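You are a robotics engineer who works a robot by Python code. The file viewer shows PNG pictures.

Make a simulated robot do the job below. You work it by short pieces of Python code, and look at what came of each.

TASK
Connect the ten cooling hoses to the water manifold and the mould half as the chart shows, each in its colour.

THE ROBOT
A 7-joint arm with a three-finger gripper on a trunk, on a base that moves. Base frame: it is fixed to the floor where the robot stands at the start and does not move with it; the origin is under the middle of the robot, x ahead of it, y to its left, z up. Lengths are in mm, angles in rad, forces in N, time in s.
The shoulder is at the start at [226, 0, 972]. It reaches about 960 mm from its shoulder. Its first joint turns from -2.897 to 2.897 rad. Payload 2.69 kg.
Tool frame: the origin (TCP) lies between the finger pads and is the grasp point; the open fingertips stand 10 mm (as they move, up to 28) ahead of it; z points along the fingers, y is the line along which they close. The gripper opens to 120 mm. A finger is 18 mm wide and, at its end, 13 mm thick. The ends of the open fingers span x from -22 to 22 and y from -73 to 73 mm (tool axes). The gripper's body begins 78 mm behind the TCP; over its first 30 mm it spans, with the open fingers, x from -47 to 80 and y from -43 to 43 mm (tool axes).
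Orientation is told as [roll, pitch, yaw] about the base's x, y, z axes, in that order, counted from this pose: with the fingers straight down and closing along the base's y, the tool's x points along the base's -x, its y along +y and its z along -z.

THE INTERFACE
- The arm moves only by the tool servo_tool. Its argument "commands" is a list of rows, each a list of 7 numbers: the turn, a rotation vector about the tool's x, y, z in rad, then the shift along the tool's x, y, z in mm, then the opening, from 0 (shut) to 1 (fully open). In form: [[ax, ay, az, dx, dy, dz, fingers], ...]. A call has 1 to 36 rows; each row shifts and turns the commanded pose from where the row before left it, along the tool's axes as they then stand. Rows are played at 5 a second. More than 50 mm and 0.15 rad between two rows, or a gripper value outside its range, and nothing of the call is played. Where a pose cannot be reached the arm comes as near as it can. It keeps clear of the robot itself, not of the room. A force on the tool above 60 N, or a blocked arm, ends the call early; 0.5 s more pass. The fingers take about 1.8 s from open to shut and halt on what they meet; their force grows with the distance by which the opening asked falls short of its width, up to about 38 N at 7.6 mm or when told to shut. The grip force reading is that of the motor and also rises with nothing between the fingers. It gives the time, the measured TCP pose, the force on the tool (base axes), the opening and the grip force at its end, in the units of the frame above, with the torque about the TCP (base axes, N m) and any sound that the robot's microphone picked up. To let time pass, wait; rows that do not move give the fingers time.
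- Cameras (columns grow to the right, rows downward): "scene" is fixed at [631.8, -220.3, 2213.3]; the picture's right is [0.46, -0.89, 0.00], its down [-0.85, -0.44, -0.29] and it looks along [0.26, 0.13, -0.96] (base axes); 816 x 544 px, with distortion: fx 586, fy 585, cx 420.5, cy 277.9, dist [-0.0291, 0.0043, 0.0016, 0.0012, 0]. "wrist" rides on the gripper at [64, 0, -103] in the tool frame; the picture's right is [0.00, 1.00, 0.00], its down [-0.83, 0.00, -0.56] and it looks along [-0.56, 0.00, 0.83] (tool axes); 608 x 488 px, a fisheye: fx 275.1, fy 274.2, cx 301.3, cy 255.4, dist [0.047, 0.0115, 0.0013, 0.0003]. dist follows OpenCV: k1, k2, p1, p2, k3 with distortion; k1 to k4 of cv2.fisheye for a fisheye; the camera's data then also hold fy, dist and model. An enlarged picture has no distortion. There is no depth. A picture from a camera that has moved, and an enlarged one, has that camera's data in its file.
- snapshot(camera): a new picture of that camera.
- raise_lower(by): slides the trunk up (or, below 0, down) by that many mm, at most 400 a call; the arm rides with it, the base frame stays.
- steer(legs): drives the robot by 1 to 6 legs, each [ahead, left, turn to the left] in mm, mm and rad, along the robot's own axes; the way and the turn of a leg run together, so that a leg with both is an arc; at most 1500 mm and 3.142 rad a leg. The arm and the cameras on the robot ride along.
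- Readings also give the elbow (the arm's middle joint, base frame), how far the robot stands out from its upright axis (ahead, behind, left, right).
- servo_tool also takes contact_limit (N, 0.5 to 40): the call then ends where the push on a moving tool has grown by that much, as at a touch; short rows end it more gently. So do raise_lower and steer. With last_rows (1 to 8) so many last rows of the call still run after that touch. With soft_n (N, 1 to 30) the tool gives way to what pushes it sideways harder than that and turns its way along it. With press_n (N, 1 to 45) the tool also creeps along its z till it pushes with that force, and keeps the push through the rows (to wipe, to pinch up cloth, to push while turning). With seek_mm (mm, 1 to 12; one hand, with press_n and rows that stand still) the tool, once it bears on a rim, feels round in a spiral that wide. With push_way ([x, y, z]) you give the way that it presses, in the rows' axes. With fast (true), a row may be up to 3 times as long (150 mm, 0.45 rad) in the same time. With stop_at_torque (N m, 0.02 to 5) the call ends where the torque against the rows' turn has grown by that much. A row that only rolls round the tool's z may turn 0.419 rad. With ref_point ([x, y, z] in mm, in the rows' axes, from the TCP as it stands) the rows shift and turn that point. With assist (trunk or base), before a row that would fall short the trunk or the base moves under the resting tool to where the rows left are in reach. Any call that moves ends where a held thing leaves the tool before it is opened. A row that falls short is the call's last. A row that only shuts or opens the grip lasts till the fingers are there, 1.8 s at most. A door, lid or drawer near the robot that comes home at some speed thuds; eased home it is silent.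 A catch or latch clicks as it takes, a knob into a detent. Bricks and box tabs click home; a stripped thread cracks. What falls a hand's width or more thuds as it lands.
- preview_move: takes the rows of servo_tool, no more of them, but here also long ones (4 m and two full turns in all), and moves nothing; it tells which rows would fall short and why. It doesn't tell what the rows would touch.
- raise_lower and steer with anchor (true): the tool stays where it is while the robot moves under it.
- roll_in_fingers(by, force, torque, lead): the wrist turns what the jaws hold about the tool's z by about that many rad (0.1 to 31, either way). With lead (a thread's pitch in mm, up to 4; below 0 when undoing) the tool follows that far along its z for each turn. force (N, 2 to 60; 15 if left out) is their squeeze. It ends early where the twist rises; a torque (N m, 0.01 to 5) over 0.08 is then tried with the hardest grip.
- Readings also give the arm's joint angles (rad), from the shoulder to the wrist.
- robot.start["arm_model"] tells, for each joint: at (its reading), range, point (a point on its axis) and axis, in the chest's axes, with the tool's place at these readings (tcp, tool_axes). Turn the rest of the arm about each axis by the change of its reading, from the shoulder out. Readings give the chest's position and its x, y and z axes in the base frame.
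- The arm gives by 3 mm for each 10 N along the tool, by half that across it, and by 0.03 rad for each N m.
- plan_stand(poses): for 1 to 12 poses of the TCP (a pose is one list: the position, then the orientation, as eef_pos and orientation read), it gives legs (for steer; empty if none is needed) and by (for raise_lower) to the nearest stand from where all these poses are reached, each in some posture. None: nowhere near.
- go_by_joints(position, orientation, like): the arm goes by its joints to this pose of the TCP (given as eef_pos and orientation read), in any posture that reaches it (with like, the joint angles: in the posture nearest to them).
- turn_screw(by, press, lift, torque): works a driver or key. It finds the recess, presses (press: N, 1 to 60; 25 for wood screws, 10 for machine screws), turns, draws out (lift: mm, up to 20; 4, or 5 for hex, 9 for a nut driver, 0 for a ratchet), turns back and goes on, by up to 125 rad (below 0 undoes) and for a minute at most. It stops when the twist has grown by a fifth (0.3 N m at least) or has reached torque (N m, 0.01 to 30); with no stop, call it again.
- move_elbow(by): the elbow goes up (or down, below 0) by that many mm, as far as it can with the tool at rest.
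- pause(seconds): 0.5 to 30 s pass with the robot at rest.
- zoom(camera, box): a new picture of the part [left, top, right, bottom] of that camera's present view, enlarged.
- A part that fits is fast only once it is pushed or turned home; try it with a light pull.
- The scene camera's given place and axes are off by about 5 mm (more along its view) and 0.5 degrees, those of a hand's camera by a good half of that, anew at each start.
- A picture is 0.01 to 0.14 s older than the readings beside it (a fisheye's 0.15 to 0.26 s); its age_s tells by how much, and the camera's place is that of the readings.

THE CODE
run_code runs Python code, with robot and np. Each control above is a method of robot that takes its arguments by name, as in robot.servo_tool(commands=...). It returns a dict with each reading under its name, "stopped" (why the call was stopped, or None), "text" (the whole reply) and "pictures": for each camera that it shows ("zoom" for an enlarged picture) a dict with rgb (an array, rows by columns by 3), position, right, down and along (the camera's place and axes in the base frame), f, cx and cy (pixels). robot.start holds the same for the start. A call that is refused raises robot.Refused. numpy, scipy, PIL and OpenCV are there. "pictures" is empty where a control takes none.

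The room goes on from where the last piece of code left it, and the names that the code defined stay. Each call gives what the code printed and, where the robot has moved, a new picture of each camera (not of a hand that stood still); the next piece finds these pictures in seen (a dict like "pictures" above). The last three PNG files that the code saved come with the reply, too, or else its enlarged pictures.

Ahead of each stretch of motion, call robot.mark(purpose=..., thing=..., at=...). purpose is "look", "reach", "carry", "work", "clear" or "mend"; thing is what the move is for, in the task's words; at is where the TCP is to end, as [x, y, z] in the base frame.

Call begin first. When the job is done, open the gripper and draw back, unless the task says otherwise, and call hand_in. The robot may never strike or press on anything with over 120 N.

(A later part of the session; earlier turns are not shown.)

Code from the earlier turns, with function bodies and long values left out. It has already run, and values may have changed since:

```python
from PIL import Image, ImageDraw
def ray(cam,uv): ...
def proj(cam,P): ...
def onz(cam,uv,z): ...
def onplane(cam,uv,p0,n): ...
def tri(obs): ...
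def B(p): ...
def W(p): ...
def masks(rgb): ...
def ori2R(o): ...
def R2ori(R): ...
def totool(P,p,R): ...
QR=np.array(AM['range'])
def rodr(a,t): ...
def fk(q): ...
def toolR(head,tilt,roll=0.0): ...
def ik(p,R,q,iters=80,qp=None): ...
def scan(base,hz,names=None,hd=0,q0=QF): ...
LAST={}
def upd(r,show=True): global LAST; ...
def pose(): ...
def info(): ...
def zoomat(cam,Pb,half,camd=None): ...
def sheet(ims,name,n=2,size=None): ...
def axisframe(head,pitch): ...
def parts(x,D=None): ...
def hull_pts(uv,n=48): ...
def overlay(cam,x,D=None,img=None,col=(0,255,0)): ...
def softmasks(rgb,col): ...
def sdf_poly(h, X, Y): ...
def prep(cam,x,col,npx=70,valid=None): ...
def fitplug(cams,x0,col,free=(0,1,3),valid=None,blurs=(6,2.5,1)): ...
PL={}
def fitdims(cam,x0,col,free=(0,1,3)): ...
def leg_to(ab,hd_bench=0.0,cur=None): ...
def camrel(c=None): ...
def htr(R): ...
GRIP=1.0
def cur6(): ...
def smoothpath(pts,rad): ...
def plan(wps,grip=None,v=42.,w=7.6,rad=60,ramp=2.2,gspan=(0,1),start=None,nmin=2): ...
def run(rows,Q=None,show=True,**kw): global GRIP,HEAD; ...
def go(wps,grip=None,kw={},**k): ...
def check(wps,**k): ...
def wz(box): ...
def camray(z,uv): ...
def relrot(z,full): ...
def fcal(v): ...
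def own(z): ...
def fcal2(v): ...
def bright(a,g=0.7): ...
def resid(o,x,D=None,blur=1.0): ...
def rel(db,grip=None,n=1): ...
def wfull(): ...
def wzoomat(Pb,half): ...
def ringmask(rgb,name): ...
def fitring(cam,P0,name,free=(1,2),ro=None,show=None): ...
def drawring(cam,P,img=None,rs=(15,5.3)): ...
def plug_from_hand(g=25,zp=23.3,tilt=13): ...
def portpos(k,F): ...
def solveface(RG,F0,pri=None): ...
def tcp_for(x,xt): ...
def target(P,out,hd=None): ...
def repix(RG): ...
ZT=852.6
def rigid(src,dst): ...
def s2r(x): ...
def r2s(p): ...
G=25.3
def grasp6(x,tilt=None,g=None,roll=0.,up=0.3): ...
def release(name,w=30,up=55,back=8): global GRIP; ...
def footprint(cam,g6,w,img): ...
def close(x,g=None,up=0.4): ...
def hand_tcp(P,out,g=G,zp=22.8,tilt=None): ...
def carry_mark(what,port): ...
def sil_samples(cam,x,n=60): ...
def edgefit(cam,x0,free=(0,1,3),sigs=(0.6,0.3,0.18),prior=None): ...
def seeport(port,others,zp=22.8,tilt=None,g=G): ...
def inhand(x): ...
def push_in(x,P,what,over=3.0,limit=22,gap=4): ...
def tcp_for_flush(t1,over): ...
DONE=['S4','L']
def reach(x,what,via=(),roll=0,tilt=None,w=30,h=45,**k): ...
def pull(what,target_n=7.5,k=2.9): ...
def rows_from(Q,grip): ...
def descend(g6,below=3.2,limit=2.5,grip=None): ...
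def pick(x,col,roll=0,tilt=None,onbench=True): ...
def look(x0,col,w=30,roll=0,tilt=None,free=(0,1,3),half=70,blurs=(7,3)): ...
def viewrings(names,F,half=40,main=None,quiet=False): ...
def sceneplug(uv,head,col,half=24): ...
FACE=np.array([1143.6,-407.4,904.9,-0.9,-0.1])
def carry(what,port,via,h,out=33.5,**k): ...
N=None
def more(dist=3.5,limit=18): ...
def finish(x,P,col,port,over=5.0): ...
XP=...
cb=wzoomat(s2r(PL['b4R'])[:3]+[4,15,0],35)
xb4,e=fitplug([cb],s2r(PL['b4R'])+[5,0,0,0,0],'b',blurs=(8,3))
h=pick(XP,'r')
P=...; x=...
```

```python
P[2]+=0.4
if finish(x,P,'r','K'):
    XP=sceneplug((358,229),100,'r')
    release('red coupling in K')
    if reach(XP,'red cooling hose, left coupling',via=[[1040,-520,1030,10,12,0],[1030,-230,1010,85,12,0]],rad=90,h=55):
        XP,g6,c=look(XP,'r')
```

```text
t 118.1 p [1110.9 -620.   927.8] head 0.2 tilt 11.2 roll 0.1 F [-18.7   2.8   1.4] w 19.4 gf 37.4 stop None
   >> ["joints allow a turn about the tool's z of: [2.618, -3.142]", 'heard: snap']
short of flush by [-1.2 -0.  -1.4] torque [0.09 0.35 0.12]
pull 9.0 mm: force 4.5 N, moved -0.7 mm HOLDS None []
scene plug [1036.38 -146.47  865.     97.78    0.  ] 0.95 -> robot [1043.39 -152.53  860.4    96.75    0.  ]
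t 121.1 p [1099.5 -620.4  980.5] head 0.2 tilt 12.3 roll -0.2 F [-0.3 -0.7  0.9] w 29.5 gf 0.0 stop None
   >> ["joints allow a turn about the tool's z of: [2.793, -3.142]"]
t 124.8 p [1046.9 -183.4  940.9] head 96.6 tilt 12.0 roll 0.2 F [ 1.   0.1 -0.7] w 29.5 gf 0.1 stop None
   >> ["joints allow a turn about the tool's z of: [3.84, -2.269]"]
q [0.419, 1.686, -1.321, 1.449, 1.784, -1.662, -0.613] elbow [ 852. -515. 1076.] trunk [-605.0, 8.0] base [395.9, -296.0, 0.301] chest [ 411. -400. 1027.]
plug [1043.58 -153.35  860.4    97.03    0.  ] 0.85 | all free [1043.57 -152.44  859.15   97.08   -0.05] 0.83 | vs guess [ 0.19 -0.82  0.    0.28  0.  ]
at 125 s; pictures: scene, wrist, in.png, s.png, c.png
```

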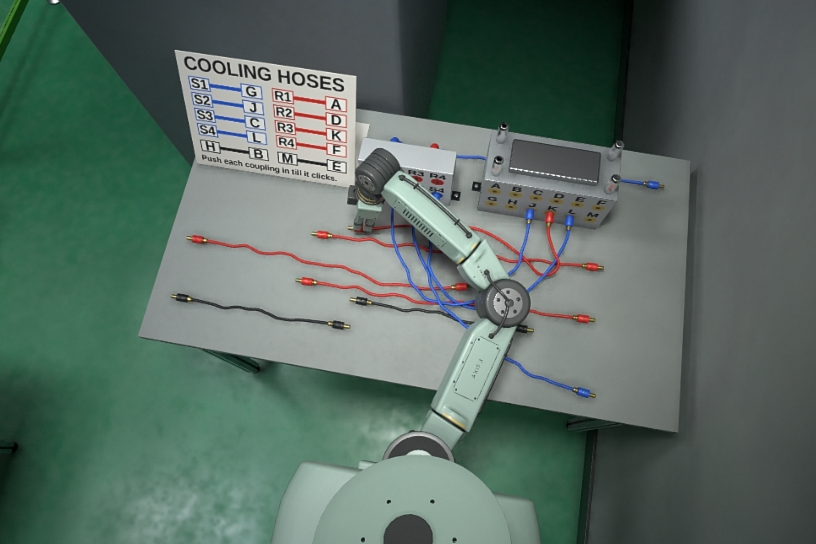

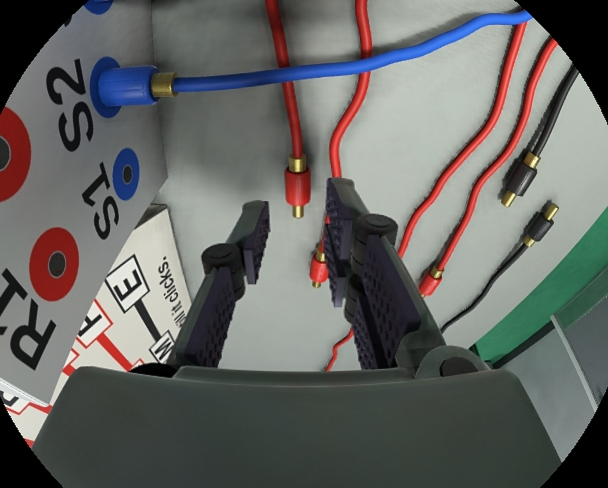

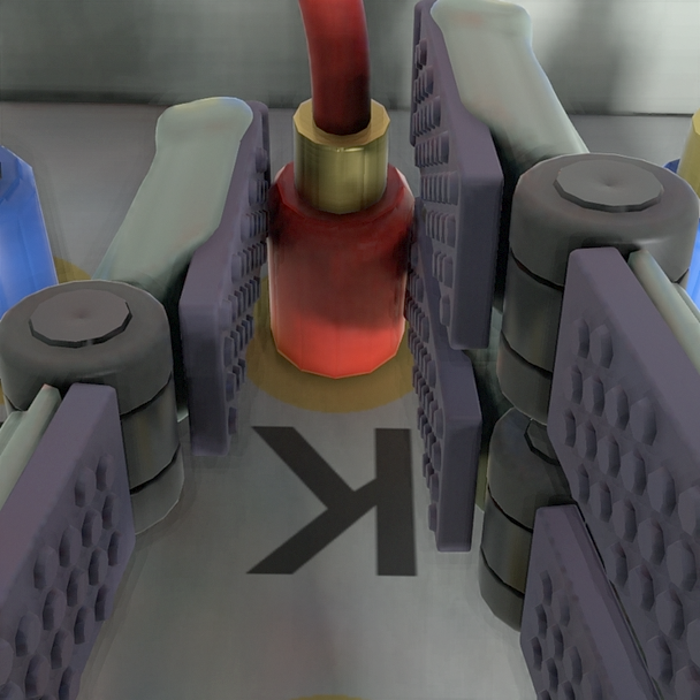

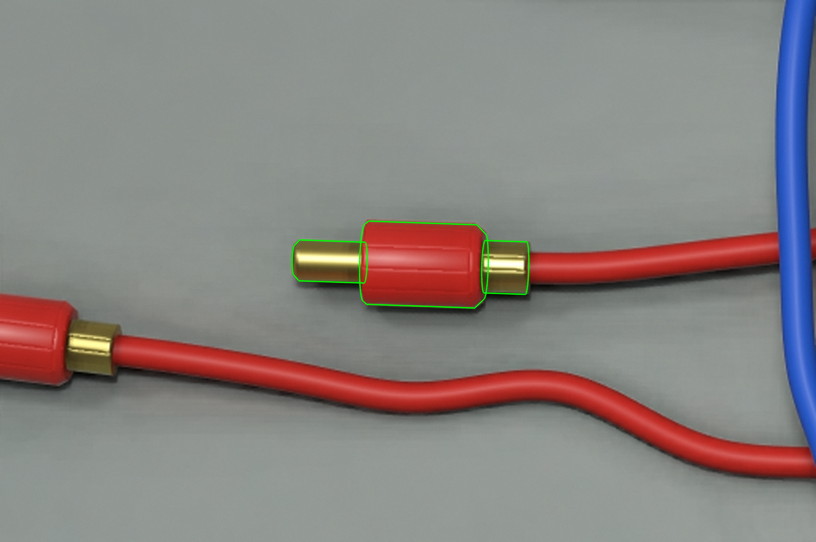

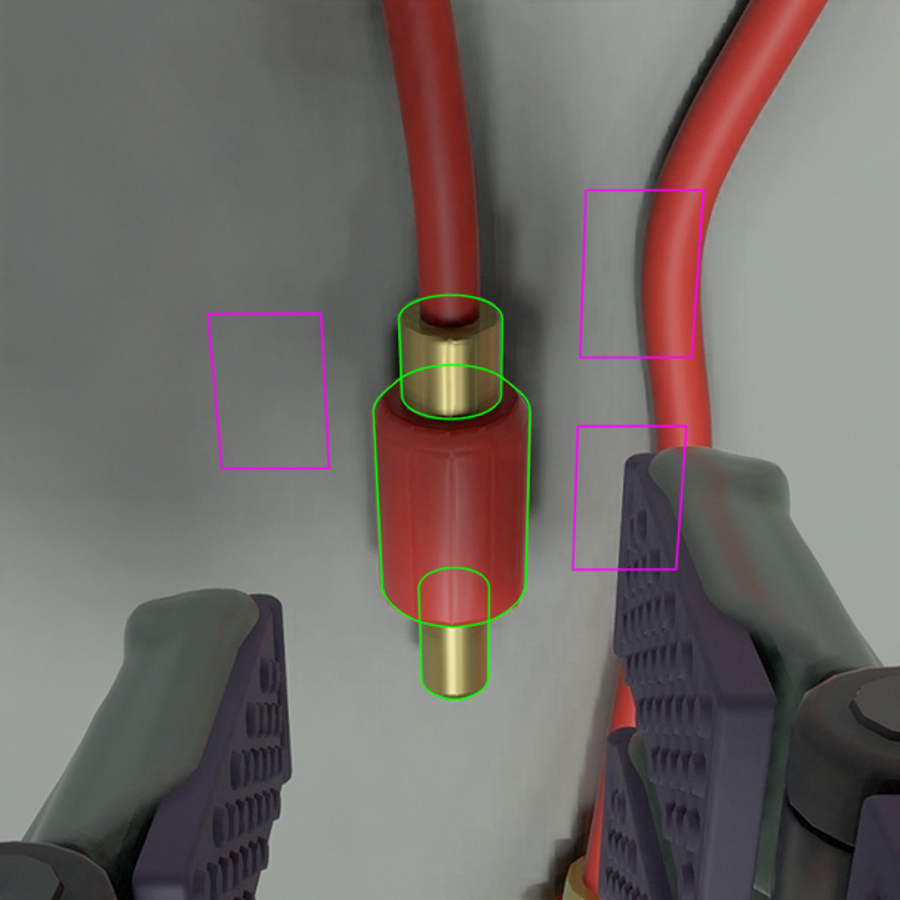

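```python
def descend(g6,below=3.2,limit=2.5,grip=None,yoff=0.,yoff0=0.):
    s6=cur6(); H=s6[2]-g6[2]; hs=[H]; ey=toolR(*g6[3:])[:,1]*[1,1,0]
    while hs[-1]>-below+1e-6: hs.append(max(hs[-1]-(4.9 if hs[-1]>(9 if not yoff else 15) else 3 if hs[-1]>(4 if not yoff else 11) else 1.5),-below))
    Q=[]
    for h in hs[1:]:
        f=np.clip((H-h)/max(H-22,5),0,1); f=f*f*(3-2*f); q=s6+(g6-s6)*f
        q[:3]+=ey*(yoff0*f+(yoff-yoff0)*np.clip((13-h)/6,0,1)); q[2]=g6[2]+h; Q.append(q)
    r=run(rows_from(Q,GRIP if grip is None else grip),np.array(Q),show=False,contact_limit=limit)
    dz=pose()[0][2]-g6[2]; print('descend: dz %.1f'%dz,'touch' if r['stopped'] else 'no touch',B(r['wrist_force']).round(1)); return dz,r
def pick(x,col,roll=0,tilt=None,onbench=True,yoff=0.,yoff0=0.,grip=None,recentre=True,limit=2.5):
    g6=grasp6(x,roll=roll,tilt=tilt,up=0); dz,r=descend(g6,yoff=yoff,yoff0=yoff0,grip=grip,limit=limit)
    c=own(wz([220,160,380,320])); x0=np.array(x); 
    if onbench and r['stopped'] and dz<3: x0[2]+=dz
    y,s=edgefit(c,x0,sigs=(1.2,0.6,0.25)); yf,sf=edgefit(c,y,free=(0,1,2,3),sigs=(0.3,)); h=inhand(y); print('at grasp',y,'%.2f'%s,h,'free z',yf[2].round(1))
    Image.fromarray(overlay(c,y,img=bright(c['rgb']))).resize((700,700),Image.BICUBIC).save('g.png')
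    global YG; YG=y
    if dz>3 or abs(h['g']-G)>5 or abs(h['y']+yoff)>4 or s<0.45: print('NOT CLOSED'); return None
    r=close(y,recentre=recentre)
    if not 16.5<r['gripper_width']<21: print('ODD WIDTH'); return None
    return h
def close(x,g=None,up=0.4,recentre=True):
    h=inhand(x); g=G if g is None else g; p,R=pose()
    d=axisframe(x[3],0)[0]*(h['g']-g)+[0,0,up]
    dy=R[:,1]*h['y']*(1 if recentre else 0)
    if abs(h['y'])>2.5 and recentre:   # shift while closing, so that the near pad stays at the sleeve
        return run(rel(d+dy*0.5,grip=(GRIP*120-5)/120)+rel(dy*0.5,grip=(GRIP*120-10)/120)+rel([0,0,0],grip=0.0))
    return run(rel(d+dy,grip=(GRIP*120-4)/120)+rel([0,0,0],grip=0.0))
XP[2]=860.0
h=pick(XP,'r',yoff=-5.8,yoff0=-2.5,limit=3)
```

```text
descend: dz -0.1 touch [0.6 0.6 1.4]
at grasp [1045.27 -151.15  859.92   99.8     0.  ] 0.89 {'g': 25.2, 'y': 4.0, 'zp': 22.8, 'tilt': 12.0, 'yaw': 2.6, 'yfront': 5.1} free z 860.7
t 130.7 p [1050.8 -181.2  882.9] head 97.2 tilt 12.1 roll 0.1 F [-0.2  0.2  0.7] w 18.7 gf 34.6 stop None
   >> ["joints allow a turn about the tool's z of: [3.665, -2.269]"]
at 131 s; pictures: scene, wrist, g.png
```

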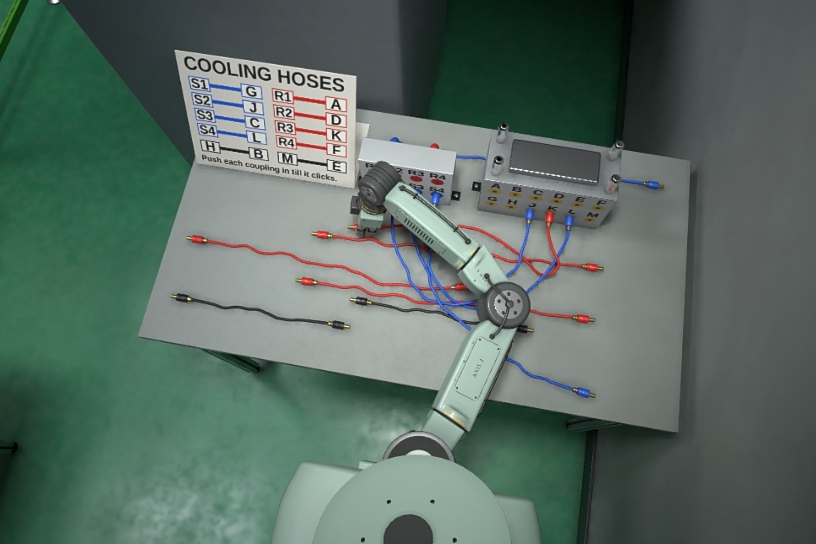

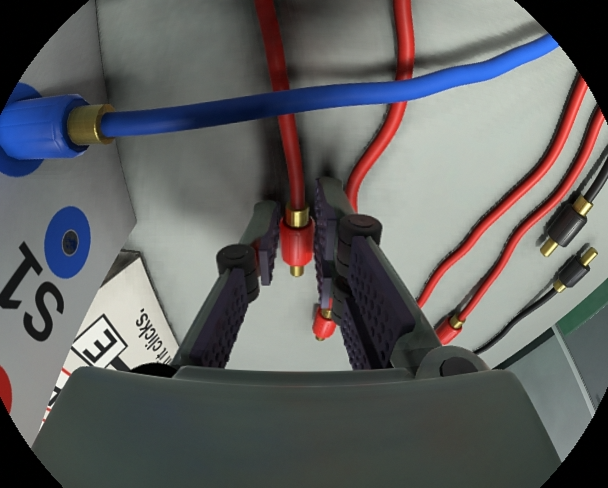

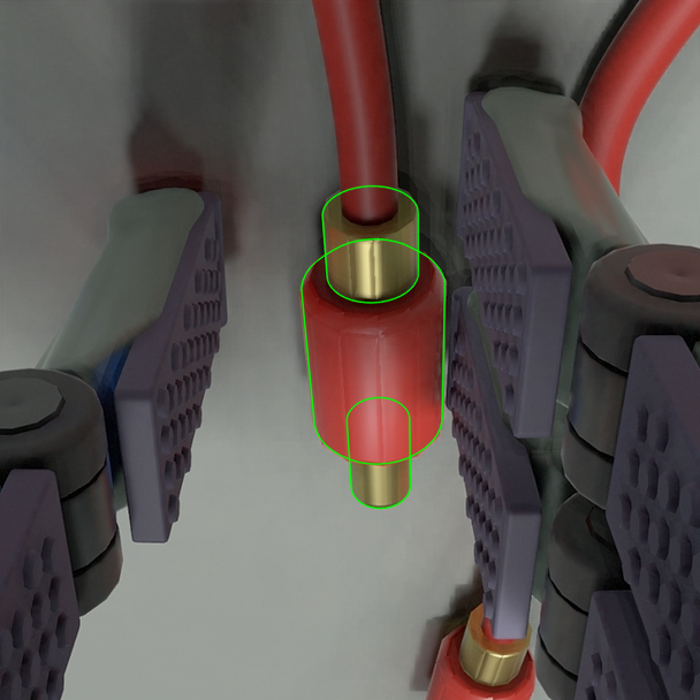

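```python
carry_mark('red cooling hose (drawn out from under the blue loops)','R3')
c=cur6()
wps=[[1035,-165,922,100,12,0],[900,-130,930,105,12,0],[790,-140,930,110,12,0],[735,-185,935,112,12,0]]
rows,Q=check(wps,v=30,rad=60)
run(rows,Q); info()
s2=robot.zoom(camera='scene',box=[300,190,600,390]); Image.fromarray(s2['pictures']['zoom']['rgb']).save('s2.png')
```

```text
14 rows; every row is in reach
t 133.9 p [ 733.6 -184.3  933.3] head 111.7 tilt 12.1 roll -0.1 F [0.1 0.4 0. ] w 18.7 gf 37.3 stop None
   >> ["joints allow a turn about the tool's z of: [3.316, -2.967]"]
q [0.581, 1.648, -1.133, 2.407, 1.967, -1.588, -0.063] elbow [ 828. -571. 1068.] trunk [-604.0, 9.0] base [395.9, -296.0, 0.301] chest [ 413. -401. 1027.]
at 134 s; pictures: scene, wrist, s2.png
```

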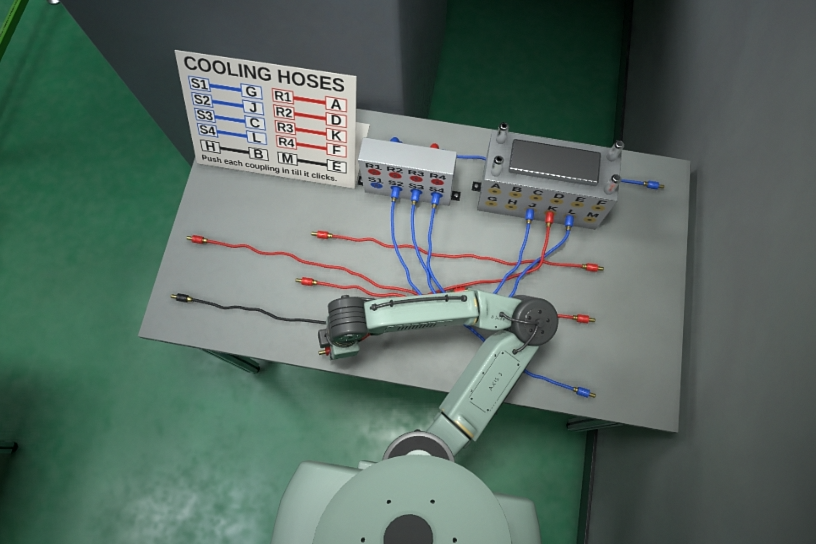

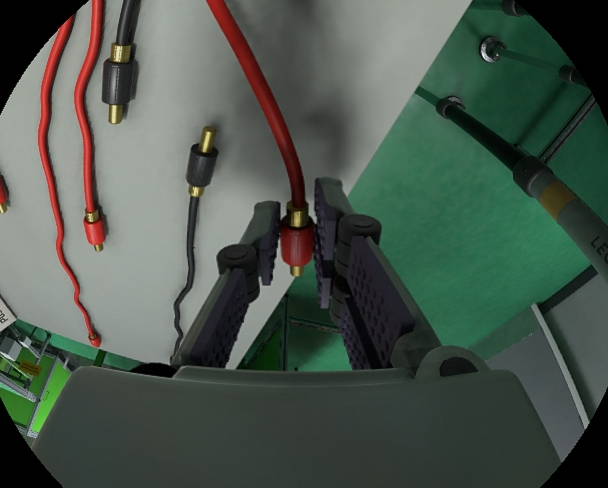

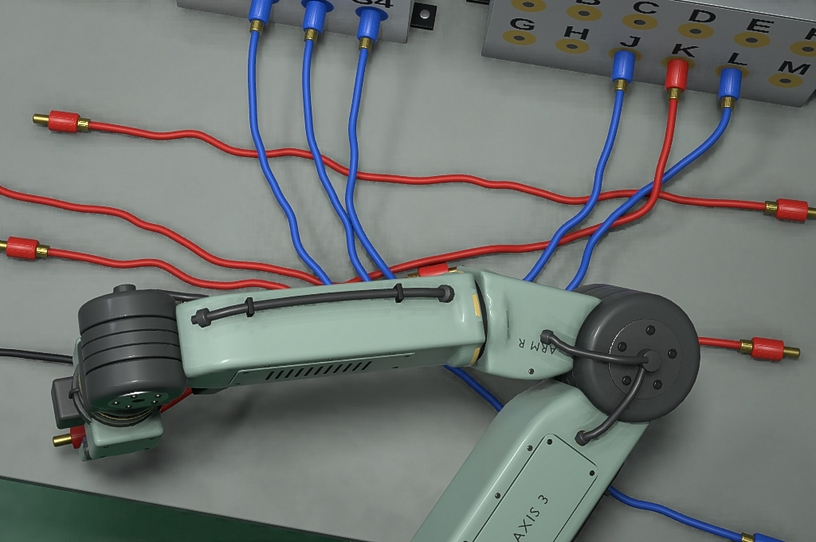

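```python
def simpath(Q,q=None,chest=None,every=3,show=True):
    q=np.array(LAST['joint angles']) if q is None else q
    ch=B(LAST['chest position']) if chest is None else np.array(chest,float); out=[]
    for i,p in enumerate(Q):
        q,e,Pj=ik(p[:3]-ch,toolR(*p[3:]),q,iters=15); out.append((q,e,Pj+ch))
        if show and (i%every==0 or i==len(Q)-1): print(i,p.round(),'err %.0f'%e,q,'m %.2f'%np.minimum(q-QR[:,0],QR[:,1]-q).min(),'elb',(Pj[3]+ch).round(),'wr',(Pj[5]+ch).round())
    return out
t=hand_tcp(portpos('R3',FACE),33.5,tilt=12)
wps=[[745,-230,1120,100,22,0],[760,-340,1270,70,42,0],[775,-500,1345,35,55,0],[900,-400,1220,8,32,0],[1020,t[1],1060,0,12,0],t]
rows,Q=check(wps,rad=70)
o=simpath(Q,every=2)
Kf=portpos('K',FACE)-[35.5,0,0]
print([int(np.linalg.norm(p[:3]+toolR(*p[3:])@[10,0,21]-Kf)) for p in Q])
```

```text
29 rows; every row is in reach
0 [ 734. -187.  942.  111.   13.   -0.] err 0 [ 0.61  1.7  -1.12  2.4   2.01 -1.55 -0.08] m 0.16 elb [ 822. -579. 1087.] wr [ 753. -235. 1172.]
2 [ 738. -203. 1009.  107.   16.   -0.] err 0 [ 0.68  1.74 -0.95  2.33  2.17 -1.59 -0.07] m 0.23 elb [ 803. -601. 1109.] wr [ 757. -265. 1235.]
4 [ 743. -224. 1087.  102.   21.   -0.] err 0 [ 0.74  1.78 -0.76  2.21  2.3  -1.67 -0.03] m 0.34 elb [ 785. -618. 1128.] wr [ 760. -305. 1307.]
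6 [ 749. -260. 1160.   92.   27.   -0.] err 0 [ 0.85  1.8  -0.59  2.1   2.39 -1.71  0.05] m 0.29 elb [ 755. -646. 1138.] wr [ 753. -368. 1369.]
8 [ 755. -305. 1222.   80.   36.    0.] err 0 [ 0.99  1.81 -0.44  2.01  2.41 -1.73  0.15] m 0.28 elb [ 715. -679. 1142.] wr [ 730. -439. 1413.]
10 [ 761. -357. 1272.   67.   43.    0.] err 0 [ 1.14  1.82 -0.34  1.93  2.39 -1.73  0.21] m 0.28 elb [ 665. -707. 1148.] wr [ 698. -503. 1445.]
12 [ 767. -417. 1306.   53.   48.    0.] err 0 [ 1.33  1.83 -0.28  1.86  2.36 -1.72  0.23] m 0.29 elb [ 602. -730. 1150.] wr [ 662. -558. 1463.]
14 [ 779. -471. 1327.   39.   52.    0.] err 0 [ 1.5   1.84 -0.28  1.82  2.28 -1.69  0.25] m 0.32 elb [ 546. -738. 1156.] wr [ 635. -587. 1473.]
16 [ 819. -465. 1301.   25.   47.    0.] err 0 [ 1.53  1.92 -0.39  1.89  2.16 -1.66  0.42] m 0.25 elb [ 539. -728. 1180.] wr [ 664. -538. 1462.]
18 [ 869. -425. 1251.   15.   38.    0.] err 0 [ 1.37  2.01 -0.55  1.93  2.03 -1.71  0.69] m 0.16 elb [ 595. -705. 1206.] wr [ 730. -461. 1437.]
20 [ 916. -385. 1197.    7.   29.    0.] err 0 [ 1.13  2.03 -0.75  1.91  1.92 -1.78  0.9 ] m 0.14 elb [ 666. -674. 1209.] wr [ 802. -400. 1402.]
22 [ 960. -346. 1141.    4.   22.    0.] err 0 [ 0.94  2.   -0.95  1.85  1.86 -1.79  1.01] m 0.16 elb [ 725. -640. 1197.] wr [ 871. -352. 1359.]
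24 [1004. -309. 1083.    1.   15.    0.] err 0 [ 0.76  1.97 -1.14  1.73  1.81 -1.77  1.05] m 0.20 elb [ 772. -602. 1179.] wr [ 942. -311. 1310.]
26 [1056. -292. 1023.   -0.   12.    0.] err 0 [ 0.63  1.9  -1.3   1.59  1.73 -1.71  1.02] m 0.26 elb [ 805. -574. 1153.] wr [1007. -291. 1254.]
28 [1082. -291.  997.   -1.   12.    0.] err 0 [ 0.6   1.87 -1.35  1.53  1.69 -1.68  0.98] m 0.30 elb [ 815. -565. 1139.] wr [1033. -290. 1227.]
[566, 561, 558, 557, 558, 558, 557, 556, 556, 556, 554, 551, 546, 542, 535, 518, 492, 466, 442, 421, 403, 388, 376, 368, 363, 355, 346, 339, 337]
at 134 s; pictures: scene, wrist
```

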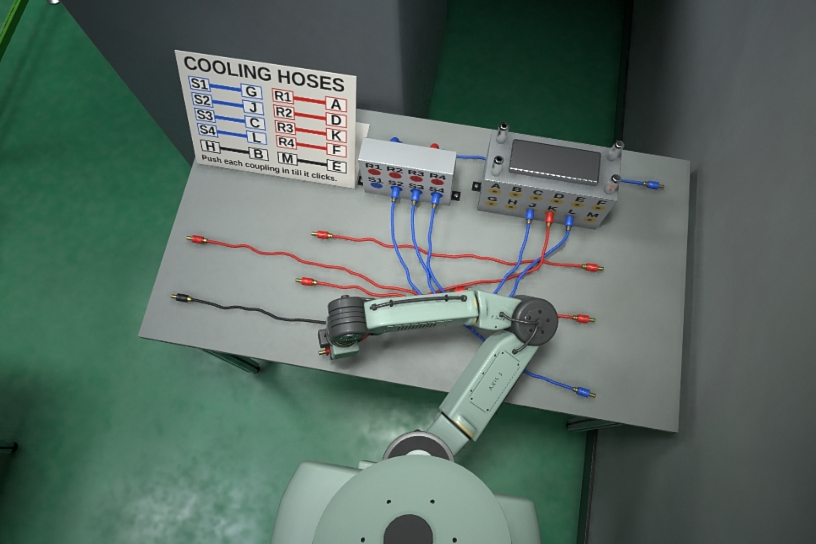

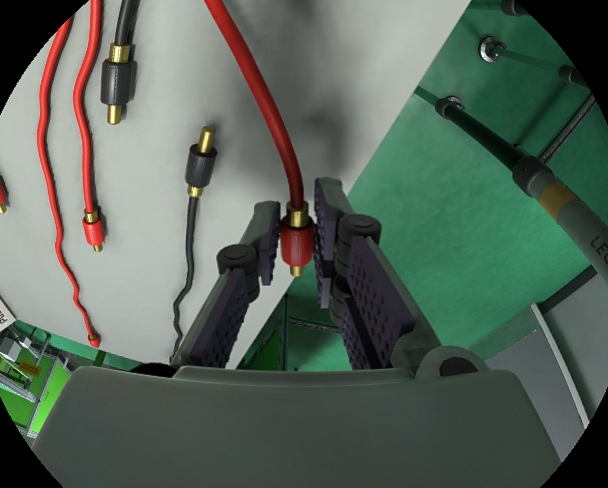

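```python
wps=[[742,-230,1125,100,22,0],[752,-345,1295,72,42,0],[755,-540,1380,40,56,0]]
rows,Q=check(wps,rad=70,v=38)
print([int(np.linalg.norm(p[:3]+toolR(*p[3:])@[10,0,21]-Kf)) for p in Q])
run(rows,Q); info()
s2=robot.zoom(camera='scene',box=[340,180,640,380]); Image.fromarray(s2['pictures']['zoom']['rgb']).save('s2.png')
```

```text
19 rows; every row is in reach
[566, 562, 559, 558, 560, 561, 562, 563, 564, 567, 571, 573, 572, 570, 568, 568, 570, 573, 574]
t 138.3 p [ 755.  -540.6 1380.4] head 40.2 tilt 56.0 roll -0.1 F [ 0.6  0.9 -0.7] w 18.7 gf 38.1 stop None
   >> ["joints allow a turn about the tool's z of: [1.222, -3.142]"]
q [1.485, 1.852, -0.182, 1.571, 2.262, -1.85, 0.122] elbow [ 548. -739. 1159.] trunk [-604.0, 9.0] base [395.9, -296.0, 0.301] chest [ 411. -400. 1028.]
at 138 s; pictures: scene, wrist, s2.png
```

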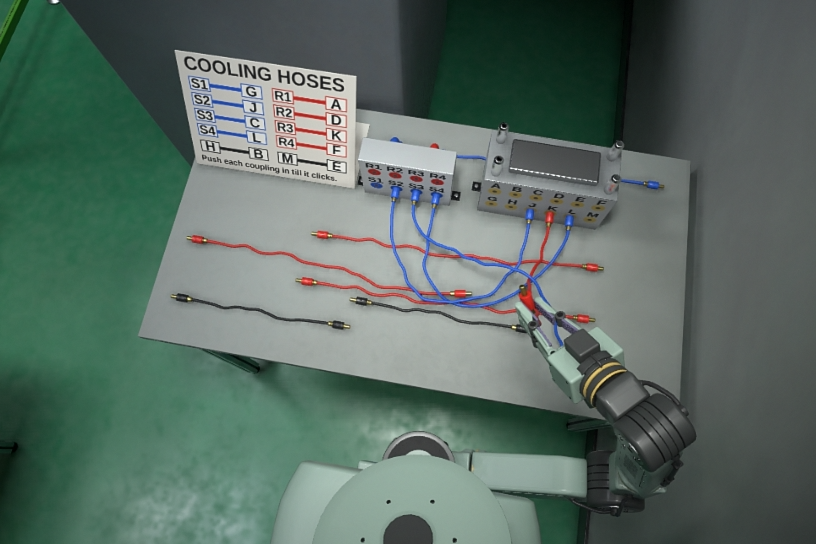

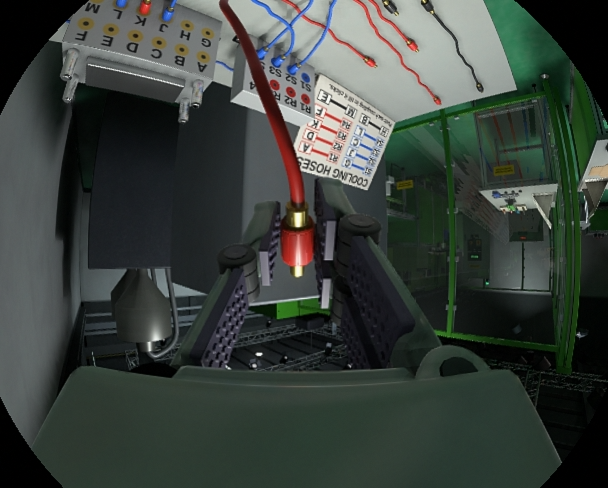

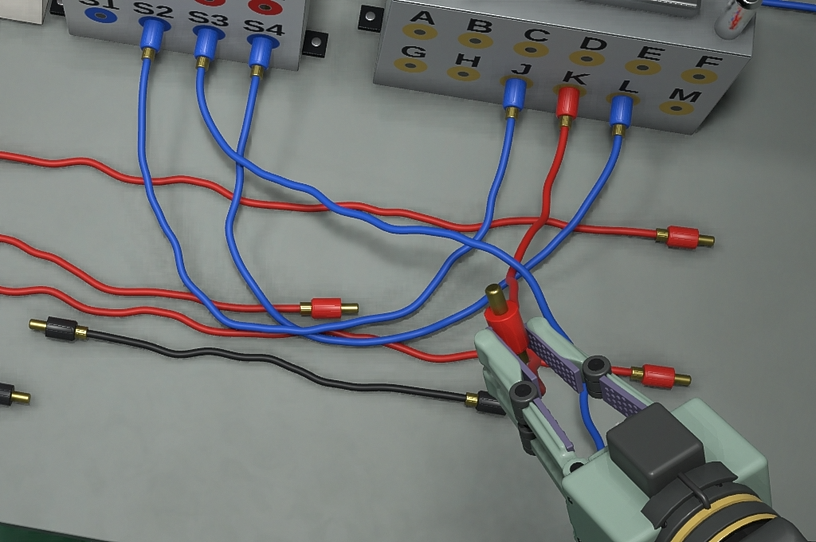

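```python
t=hand_tcp(portpos('R3',FACE),33.5,tilt=h['tilt'],zp=h['zp'])
rows,Q=check([[830,-390,1220,10,34,0],[980,t[1],1060,0,13,0],t],rad=100)
run(rows,Q); info()
P,x,Fn,cv=seeport('R3',['R1','S1','A','B','G','H'],tilt=h['tilt'],zp=h['zp'])
```

```text
17 rows; every row is in reach
t 142.1 p [1080.9 -289.6  996.1] head -0.8 tilt 11.8 roll 0.1 F [-0.4  0.4 -0.8] w 18.7 gf 37.6 stop None
   >> ["joints allow a turn about the tool's z of: [2.094, -3.84]"]
q [0.593, 1.868, -1.358, 1.525, 1.689, -1.676, 0.983] elbow [ 815. -566. 1140.] trunk [-604.0, 9.0] base [395.9, -296.0, 0.301] chest [ 412. -400. 1028.]
 R3(r15.01 n104) R1(r14.97 n120) S1(r14.97 n120) A(r15.37 n120) B(r15.34 n120) G(r15.38 n120) H(r15.37 n120)
face [1142.4  -406.83  905.15   -0.98   -0.32] res 0.56
plug [1111.36 -290.23  973.7    -0.82   -0.2 ] 0.67 {'g': 25.8, 'y': -0.2, 'zp': 22.8, 'tilt': 12.0, 'yaw': 0.0, 'yfront': -0.2}
free [1111.37 -290.26  973.71   -0.87    0.31] 0.67 {'g': 25.7, 'y': -0.2, 'zp': 23.0, 'tilt': 11.5, 'yaw': -0.0, 'yfront': -0.2}
port [1144.36 -291.46  974.43] port-plug [33.   -1.22  0.74]
at 142 s; pictures: scene, wrist, c.png
```

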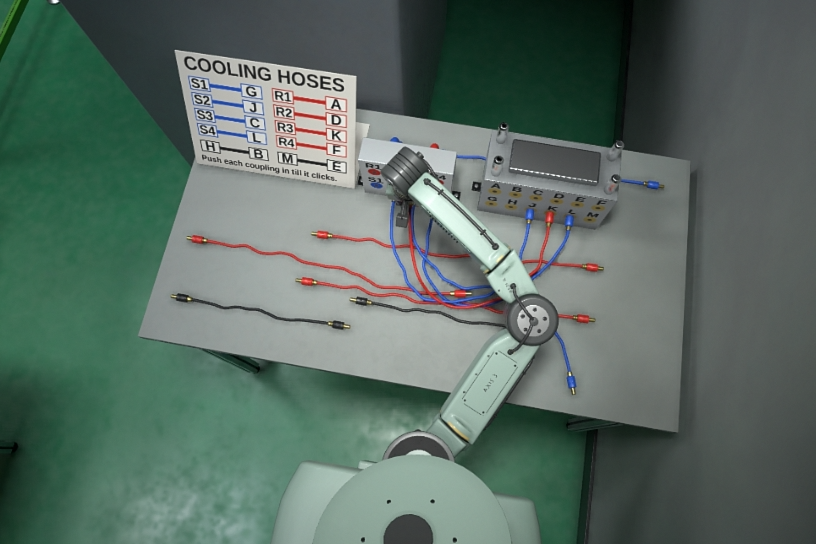

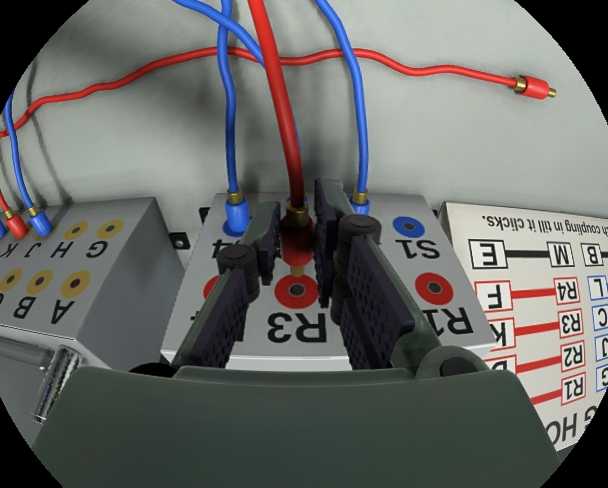

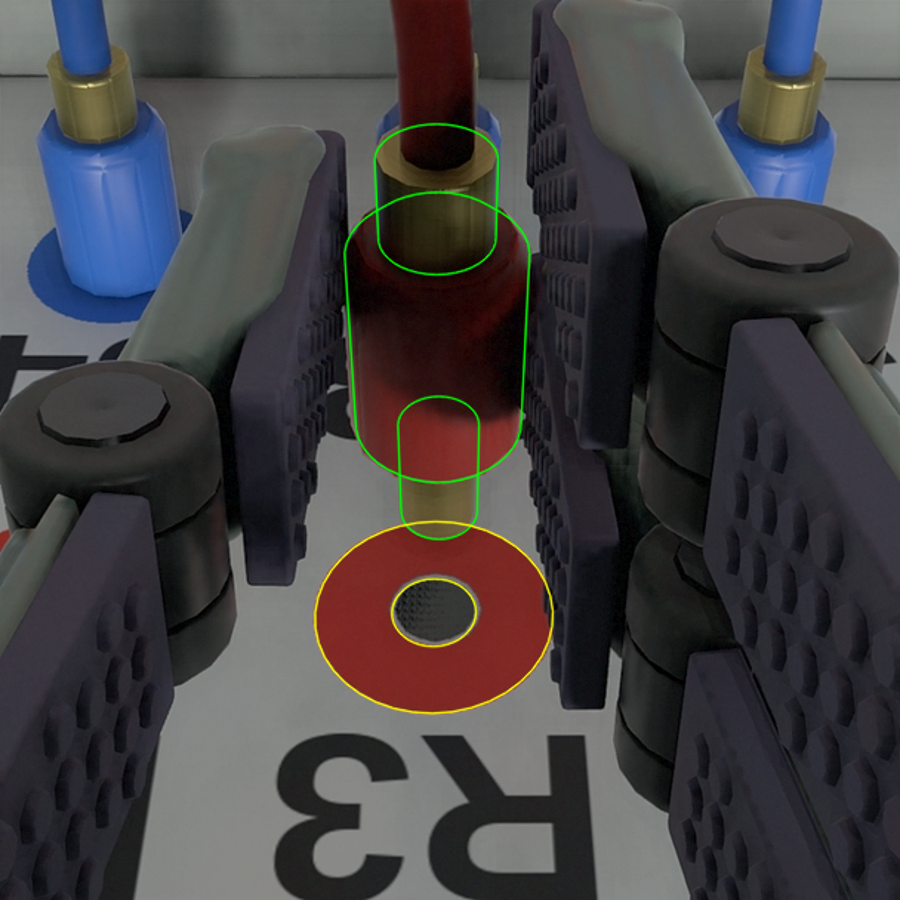

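```python
ok=finish(x,P,'r','R3')
s2=robot.zoom(camera='scene',box=[380,225,560,345]); Image.fromarray(s2['pictures']['zoom']['rgb']).save('s2.png')
s3=robot.zoom(camera='scene',box=[490,290,670,410]); Image.fromarray(s3['pictures']['zoom']['rgb']).save('s3.png')
```

```text
t 144.7 p [1115.6 -291.2  998. ] head -0.8 tilt 11.4 roll -0.1 F [-14.4   0.7  -1.5] w 18.7 gf 37.7 stop None
   >> ["joints allow a turn about the tool's z of: [2.094, -3.84]", 'heard: snap']
short of flush by [-1.7  0.4 -1.3] torque [-0.05  0.33  0.  ]
pull 7.5 mm: force 1.4 N, moved -1.5 mm NOT SURE None []
at 146 s; pictures: scene, wrist, in.png, s2.png, s3.png
```

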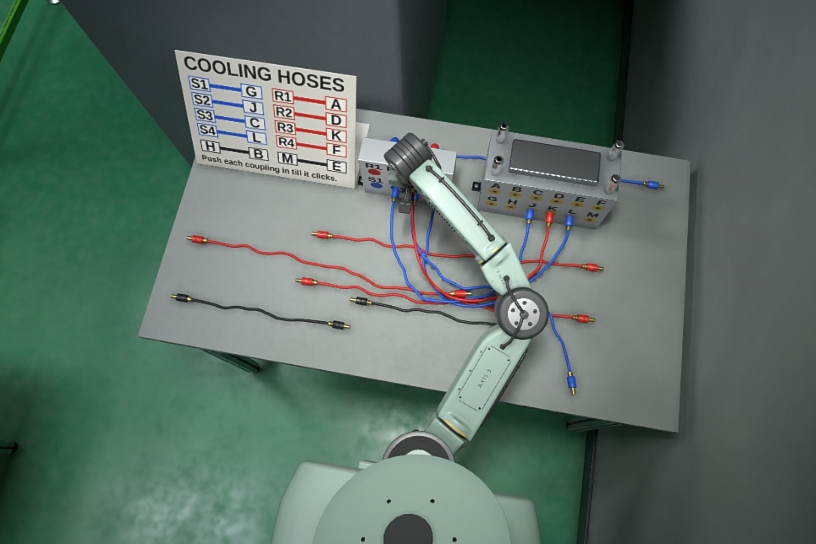

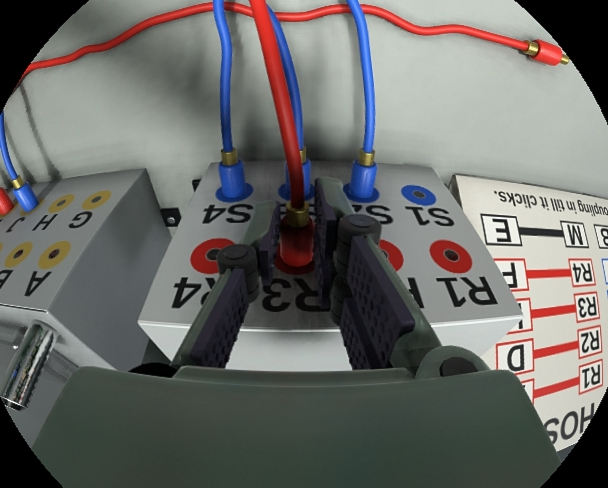

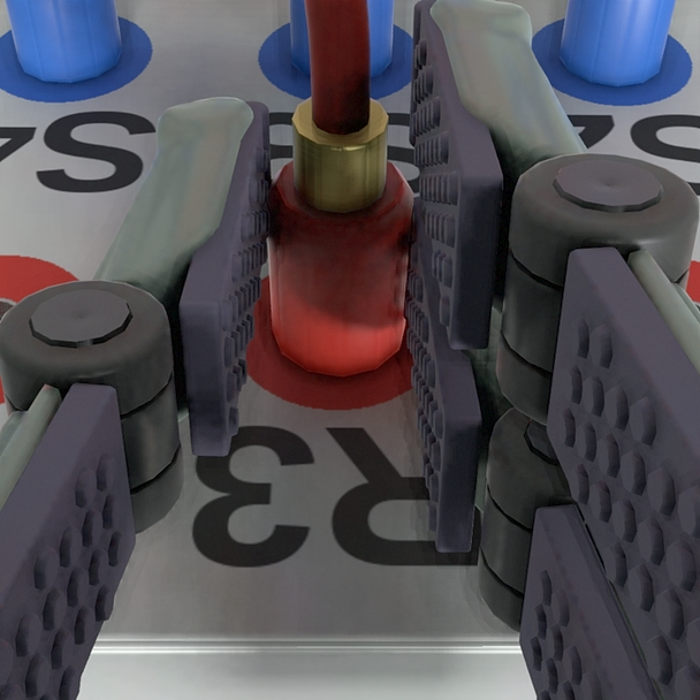

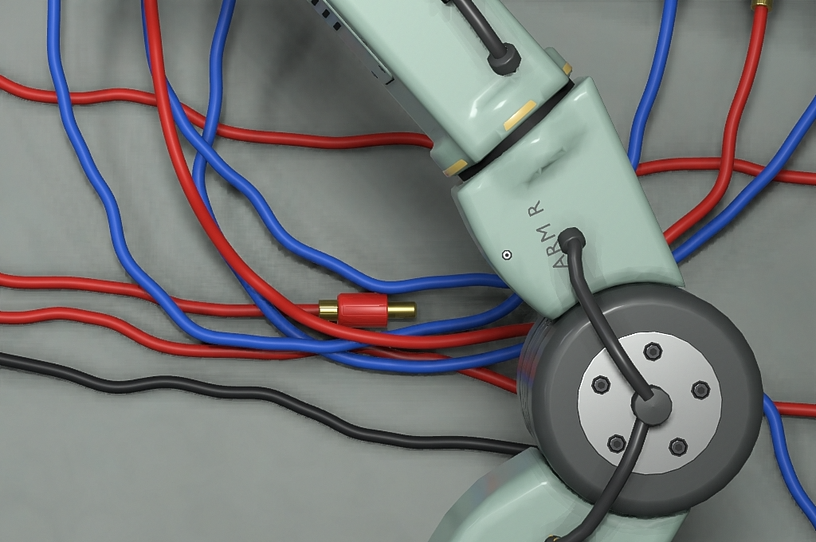

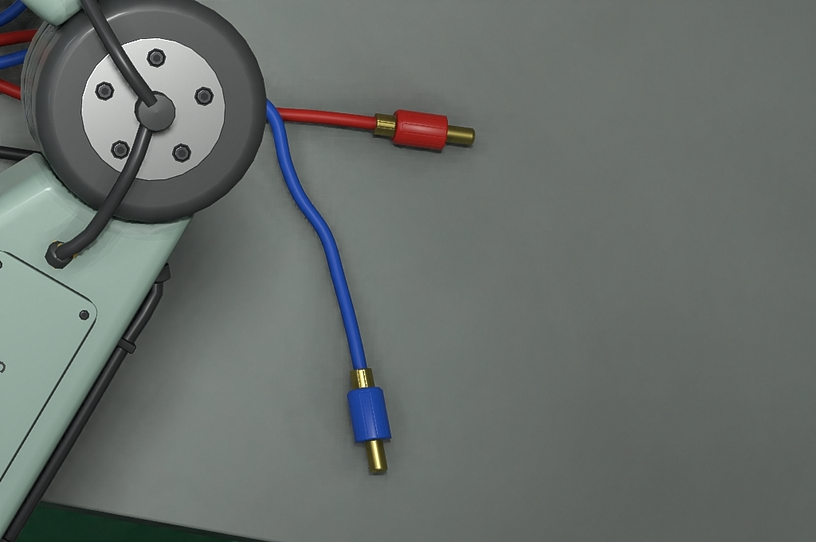

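```python
_pull=pull
def pull(what):
    d=axisframe(FACE[3],0)[0]; pb=pose()[0]; f0=B(LAST.get('mean force',LAST['wrist_force']))@d
    robot.mark(purpose='work',thing='light pull on '+what,at=LAST['eef_pos'])
    dist=float(np.clip((7-f0)/2.3,2.2,10.5))
    for i in range(2):
        r=run(rel(-d*dist,n=2)+rel([0,0,0],n=2),show=False); f=B(r['mean force'])@d; mv=(pose()[0]-pb)@d
        ok=f>3.5 and mv>-3.5; print('pull %.1f mm: force %.1f N, moved %.1f mm'%(dist,f,mv),'HOLDS' if ok else 'NOT SURE',r['stopped'],[l for l in r['text'].split('\n') if 'heard' in l])
        if ok or mv<-3.5: break
        dist=2.2
    return ok
if pull('the red coupling in R3'):
    DONE.append('R3')
    XP=s2r(PL['k2R']+[0,1,0,0,0])
    release('red coupling in R3',up=45)
    if reach(XP,'black cooling hose, right coupling',via=[[1020,-370,1075,-15,12,0],[870,-545,1020,-85,12,0]],rad=90):
        s2=robot.zoom(camera='scene',box=[340,180,640,380]); Image.fromarray(s2['pictures']['zoom']['rgb']).save('s2.png')
        XP,g6,c=look(XP,'k')
```

```text
pull 2.4 mm: force 8.5 N, moved -0.2 mm HOLDS None []
t 148.8 p [1103.5 -290.3 1043.2] head -0.7 tilt 12.1 roll 0.2 F [ 0.3  0.1 -0.5] w 29.4 gf 0.0 stop None
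   >> ["joints allow a turn about the tool's z of: [2.094, -3.84]"]
t 152.4 p [ 856.4 -572.7  926.7] head -91.9 tilt 12.1 roll -0.1 F [-0.2 -0.4 -0.1] w 29.4 gf 0.0 stop None
   >> ["joints allow a turn about the tool's z of: [0.698, -5.236]"]
q [1.508, 1.892, -1.335, 2.201, 1.813, -1.709, 2.321] elbow [ 569. -738. 1148.] trunk [-603.0, 11.0] base [395.9, -296.0, 0.301] chest [ 412. -401. 1025.]
plug [ 856.65 -600.85  860.4   -92.14    0.  ] 0.55 | all free [ 857.11 -603.11  857.22  -91.01    0.17] 0.68 | vs guess [-0.21 -0.1   0.   -0.7   0.  ]
at 152 s; pictures: scene, wrist, s2.png, c.png
```

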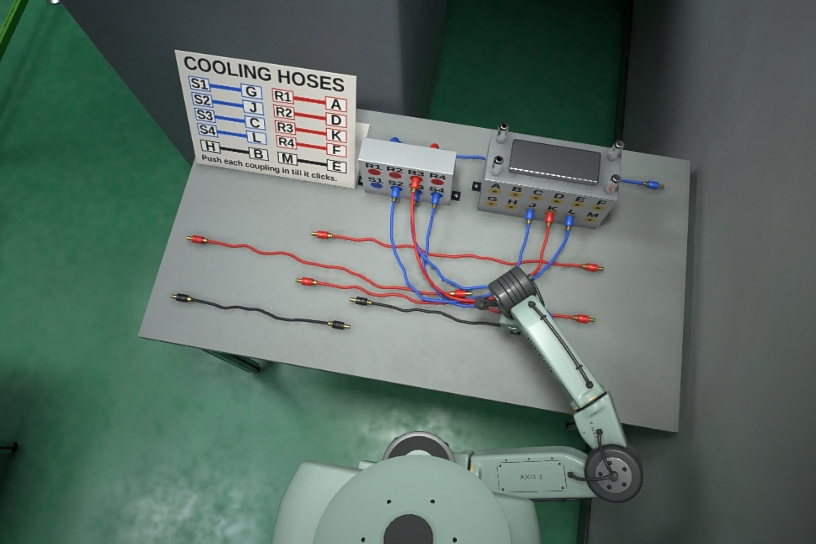

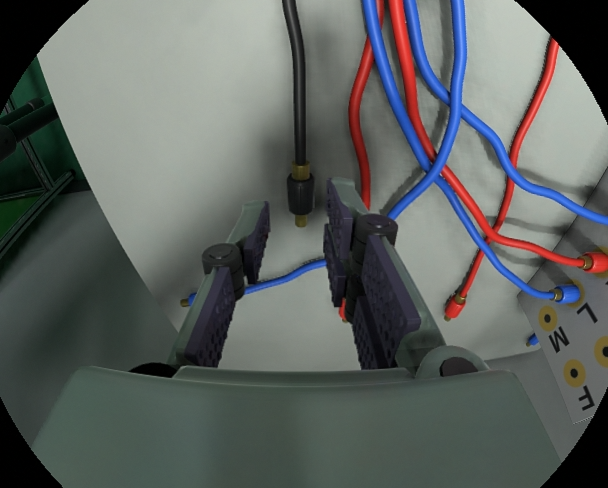

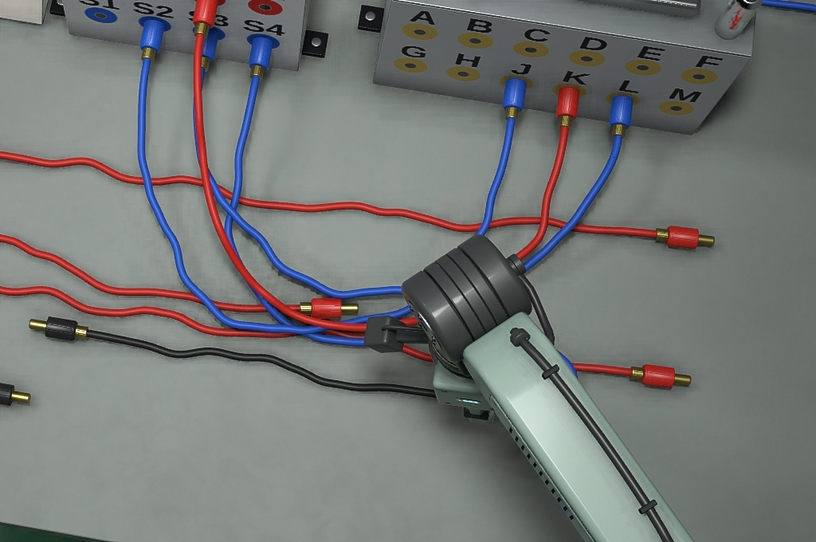

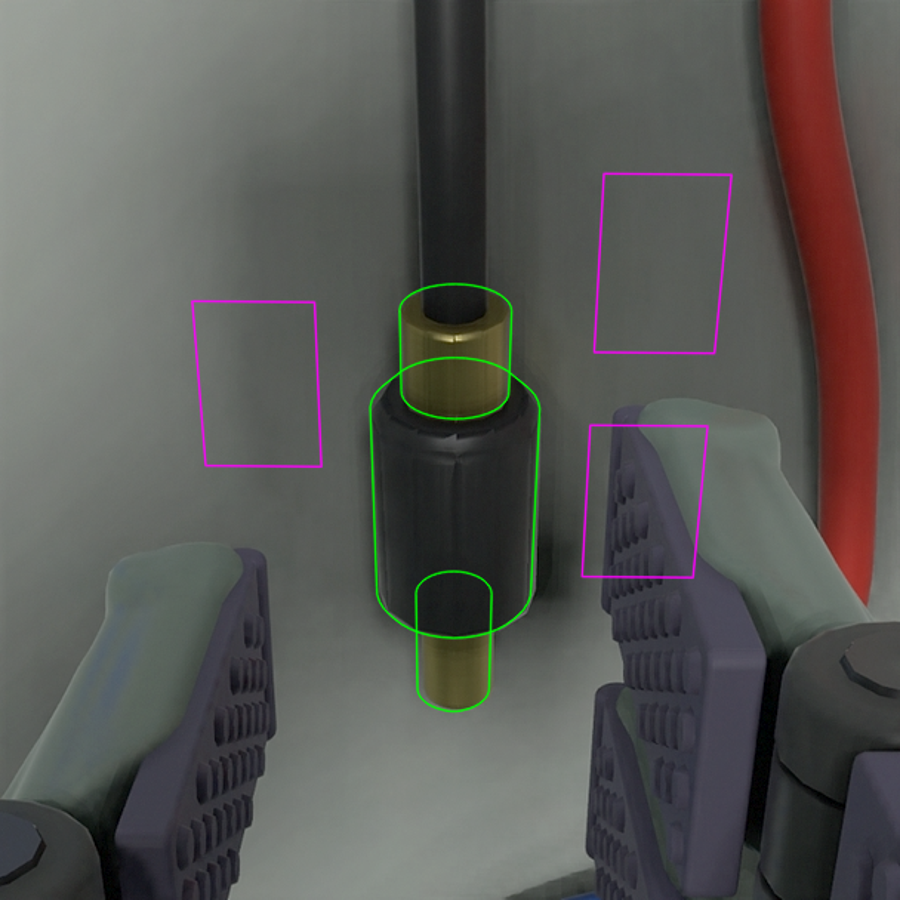

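```python
XP=np.array([857.0,-601.6,859.5,-91.3,0])
h=pick(XP,'k')
if h and carry('black cooling hose','M',[[845,-590,950,-92,N,N],[770,-890,955,-85,N,N],[960,-830,965,-25,N,N],[1030,N,945,-3,N,N]],h,rad=55,v=38):
    P,x,Fn,cv=seeport('M',['G','H','A','B','C'],tilt=h['tilt'],zp=h['zp'])
```

```text
descend: dz -0.1 touch [0.1 0.8 0.9]
at grasp [ 855.88 -601.05  859.42  -91.1     0.  ] 0.75 {'g': 27.5, 'y': -0.6, 'zp': 22.8, 'tilt': 12.0, 'yaw': -0.3, 'yfront': -0.7} free z 859.4
t 156.6 p [ 856.8 -572.3  882.7] head -90.9 tilt 12.0 roll 0.4 F [0.5 0.  0.2] w 19.5 gf 32.1 stop None
   >> ["joints allow a turn about the tool's z of: [0.524, -5.236]"]
t 161.9 p [1073.5 -716.   925.5] head -1.3 tilt 11.9 roll 0.3 F [-0.1  0.7  0.2] w 19.5 gf 38.0 stop None
   >> ["joints allow a turn about the tool's z of: [2.793, -3.142]"]
 M(r15.12 n99) G(r14.81 n116) H(r14.80 n119) A(r14.78 n115) B(r14.78 n118) C(r15.00 n87)
face [1144.32 -408.11  904.44   -1.15   -0.2 ] res 0.65
plug [1103.32 -717.14  903.16   -2.44   -0.08] 0.66 {'g': 25.2, 'y': -0.1, 'zp': 22.8, 'tilt': 12.0, 'yaw': -1.2, 'yfront': -0.6}
free [1103.4  -717.15  903.13   -2.44    0.21] 0.66 {'g': 25.2, 'y': -0.1, 'zp': 23.0, 'tilt': 11.7, 'yaw': -1.2, 'yfront': -0.6}
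port [1138.09 -717.16  905.48] port-plug [34.77 -0.02  2.33]
at 162 s; pictures: scene, wrist, g.png, c.png
```

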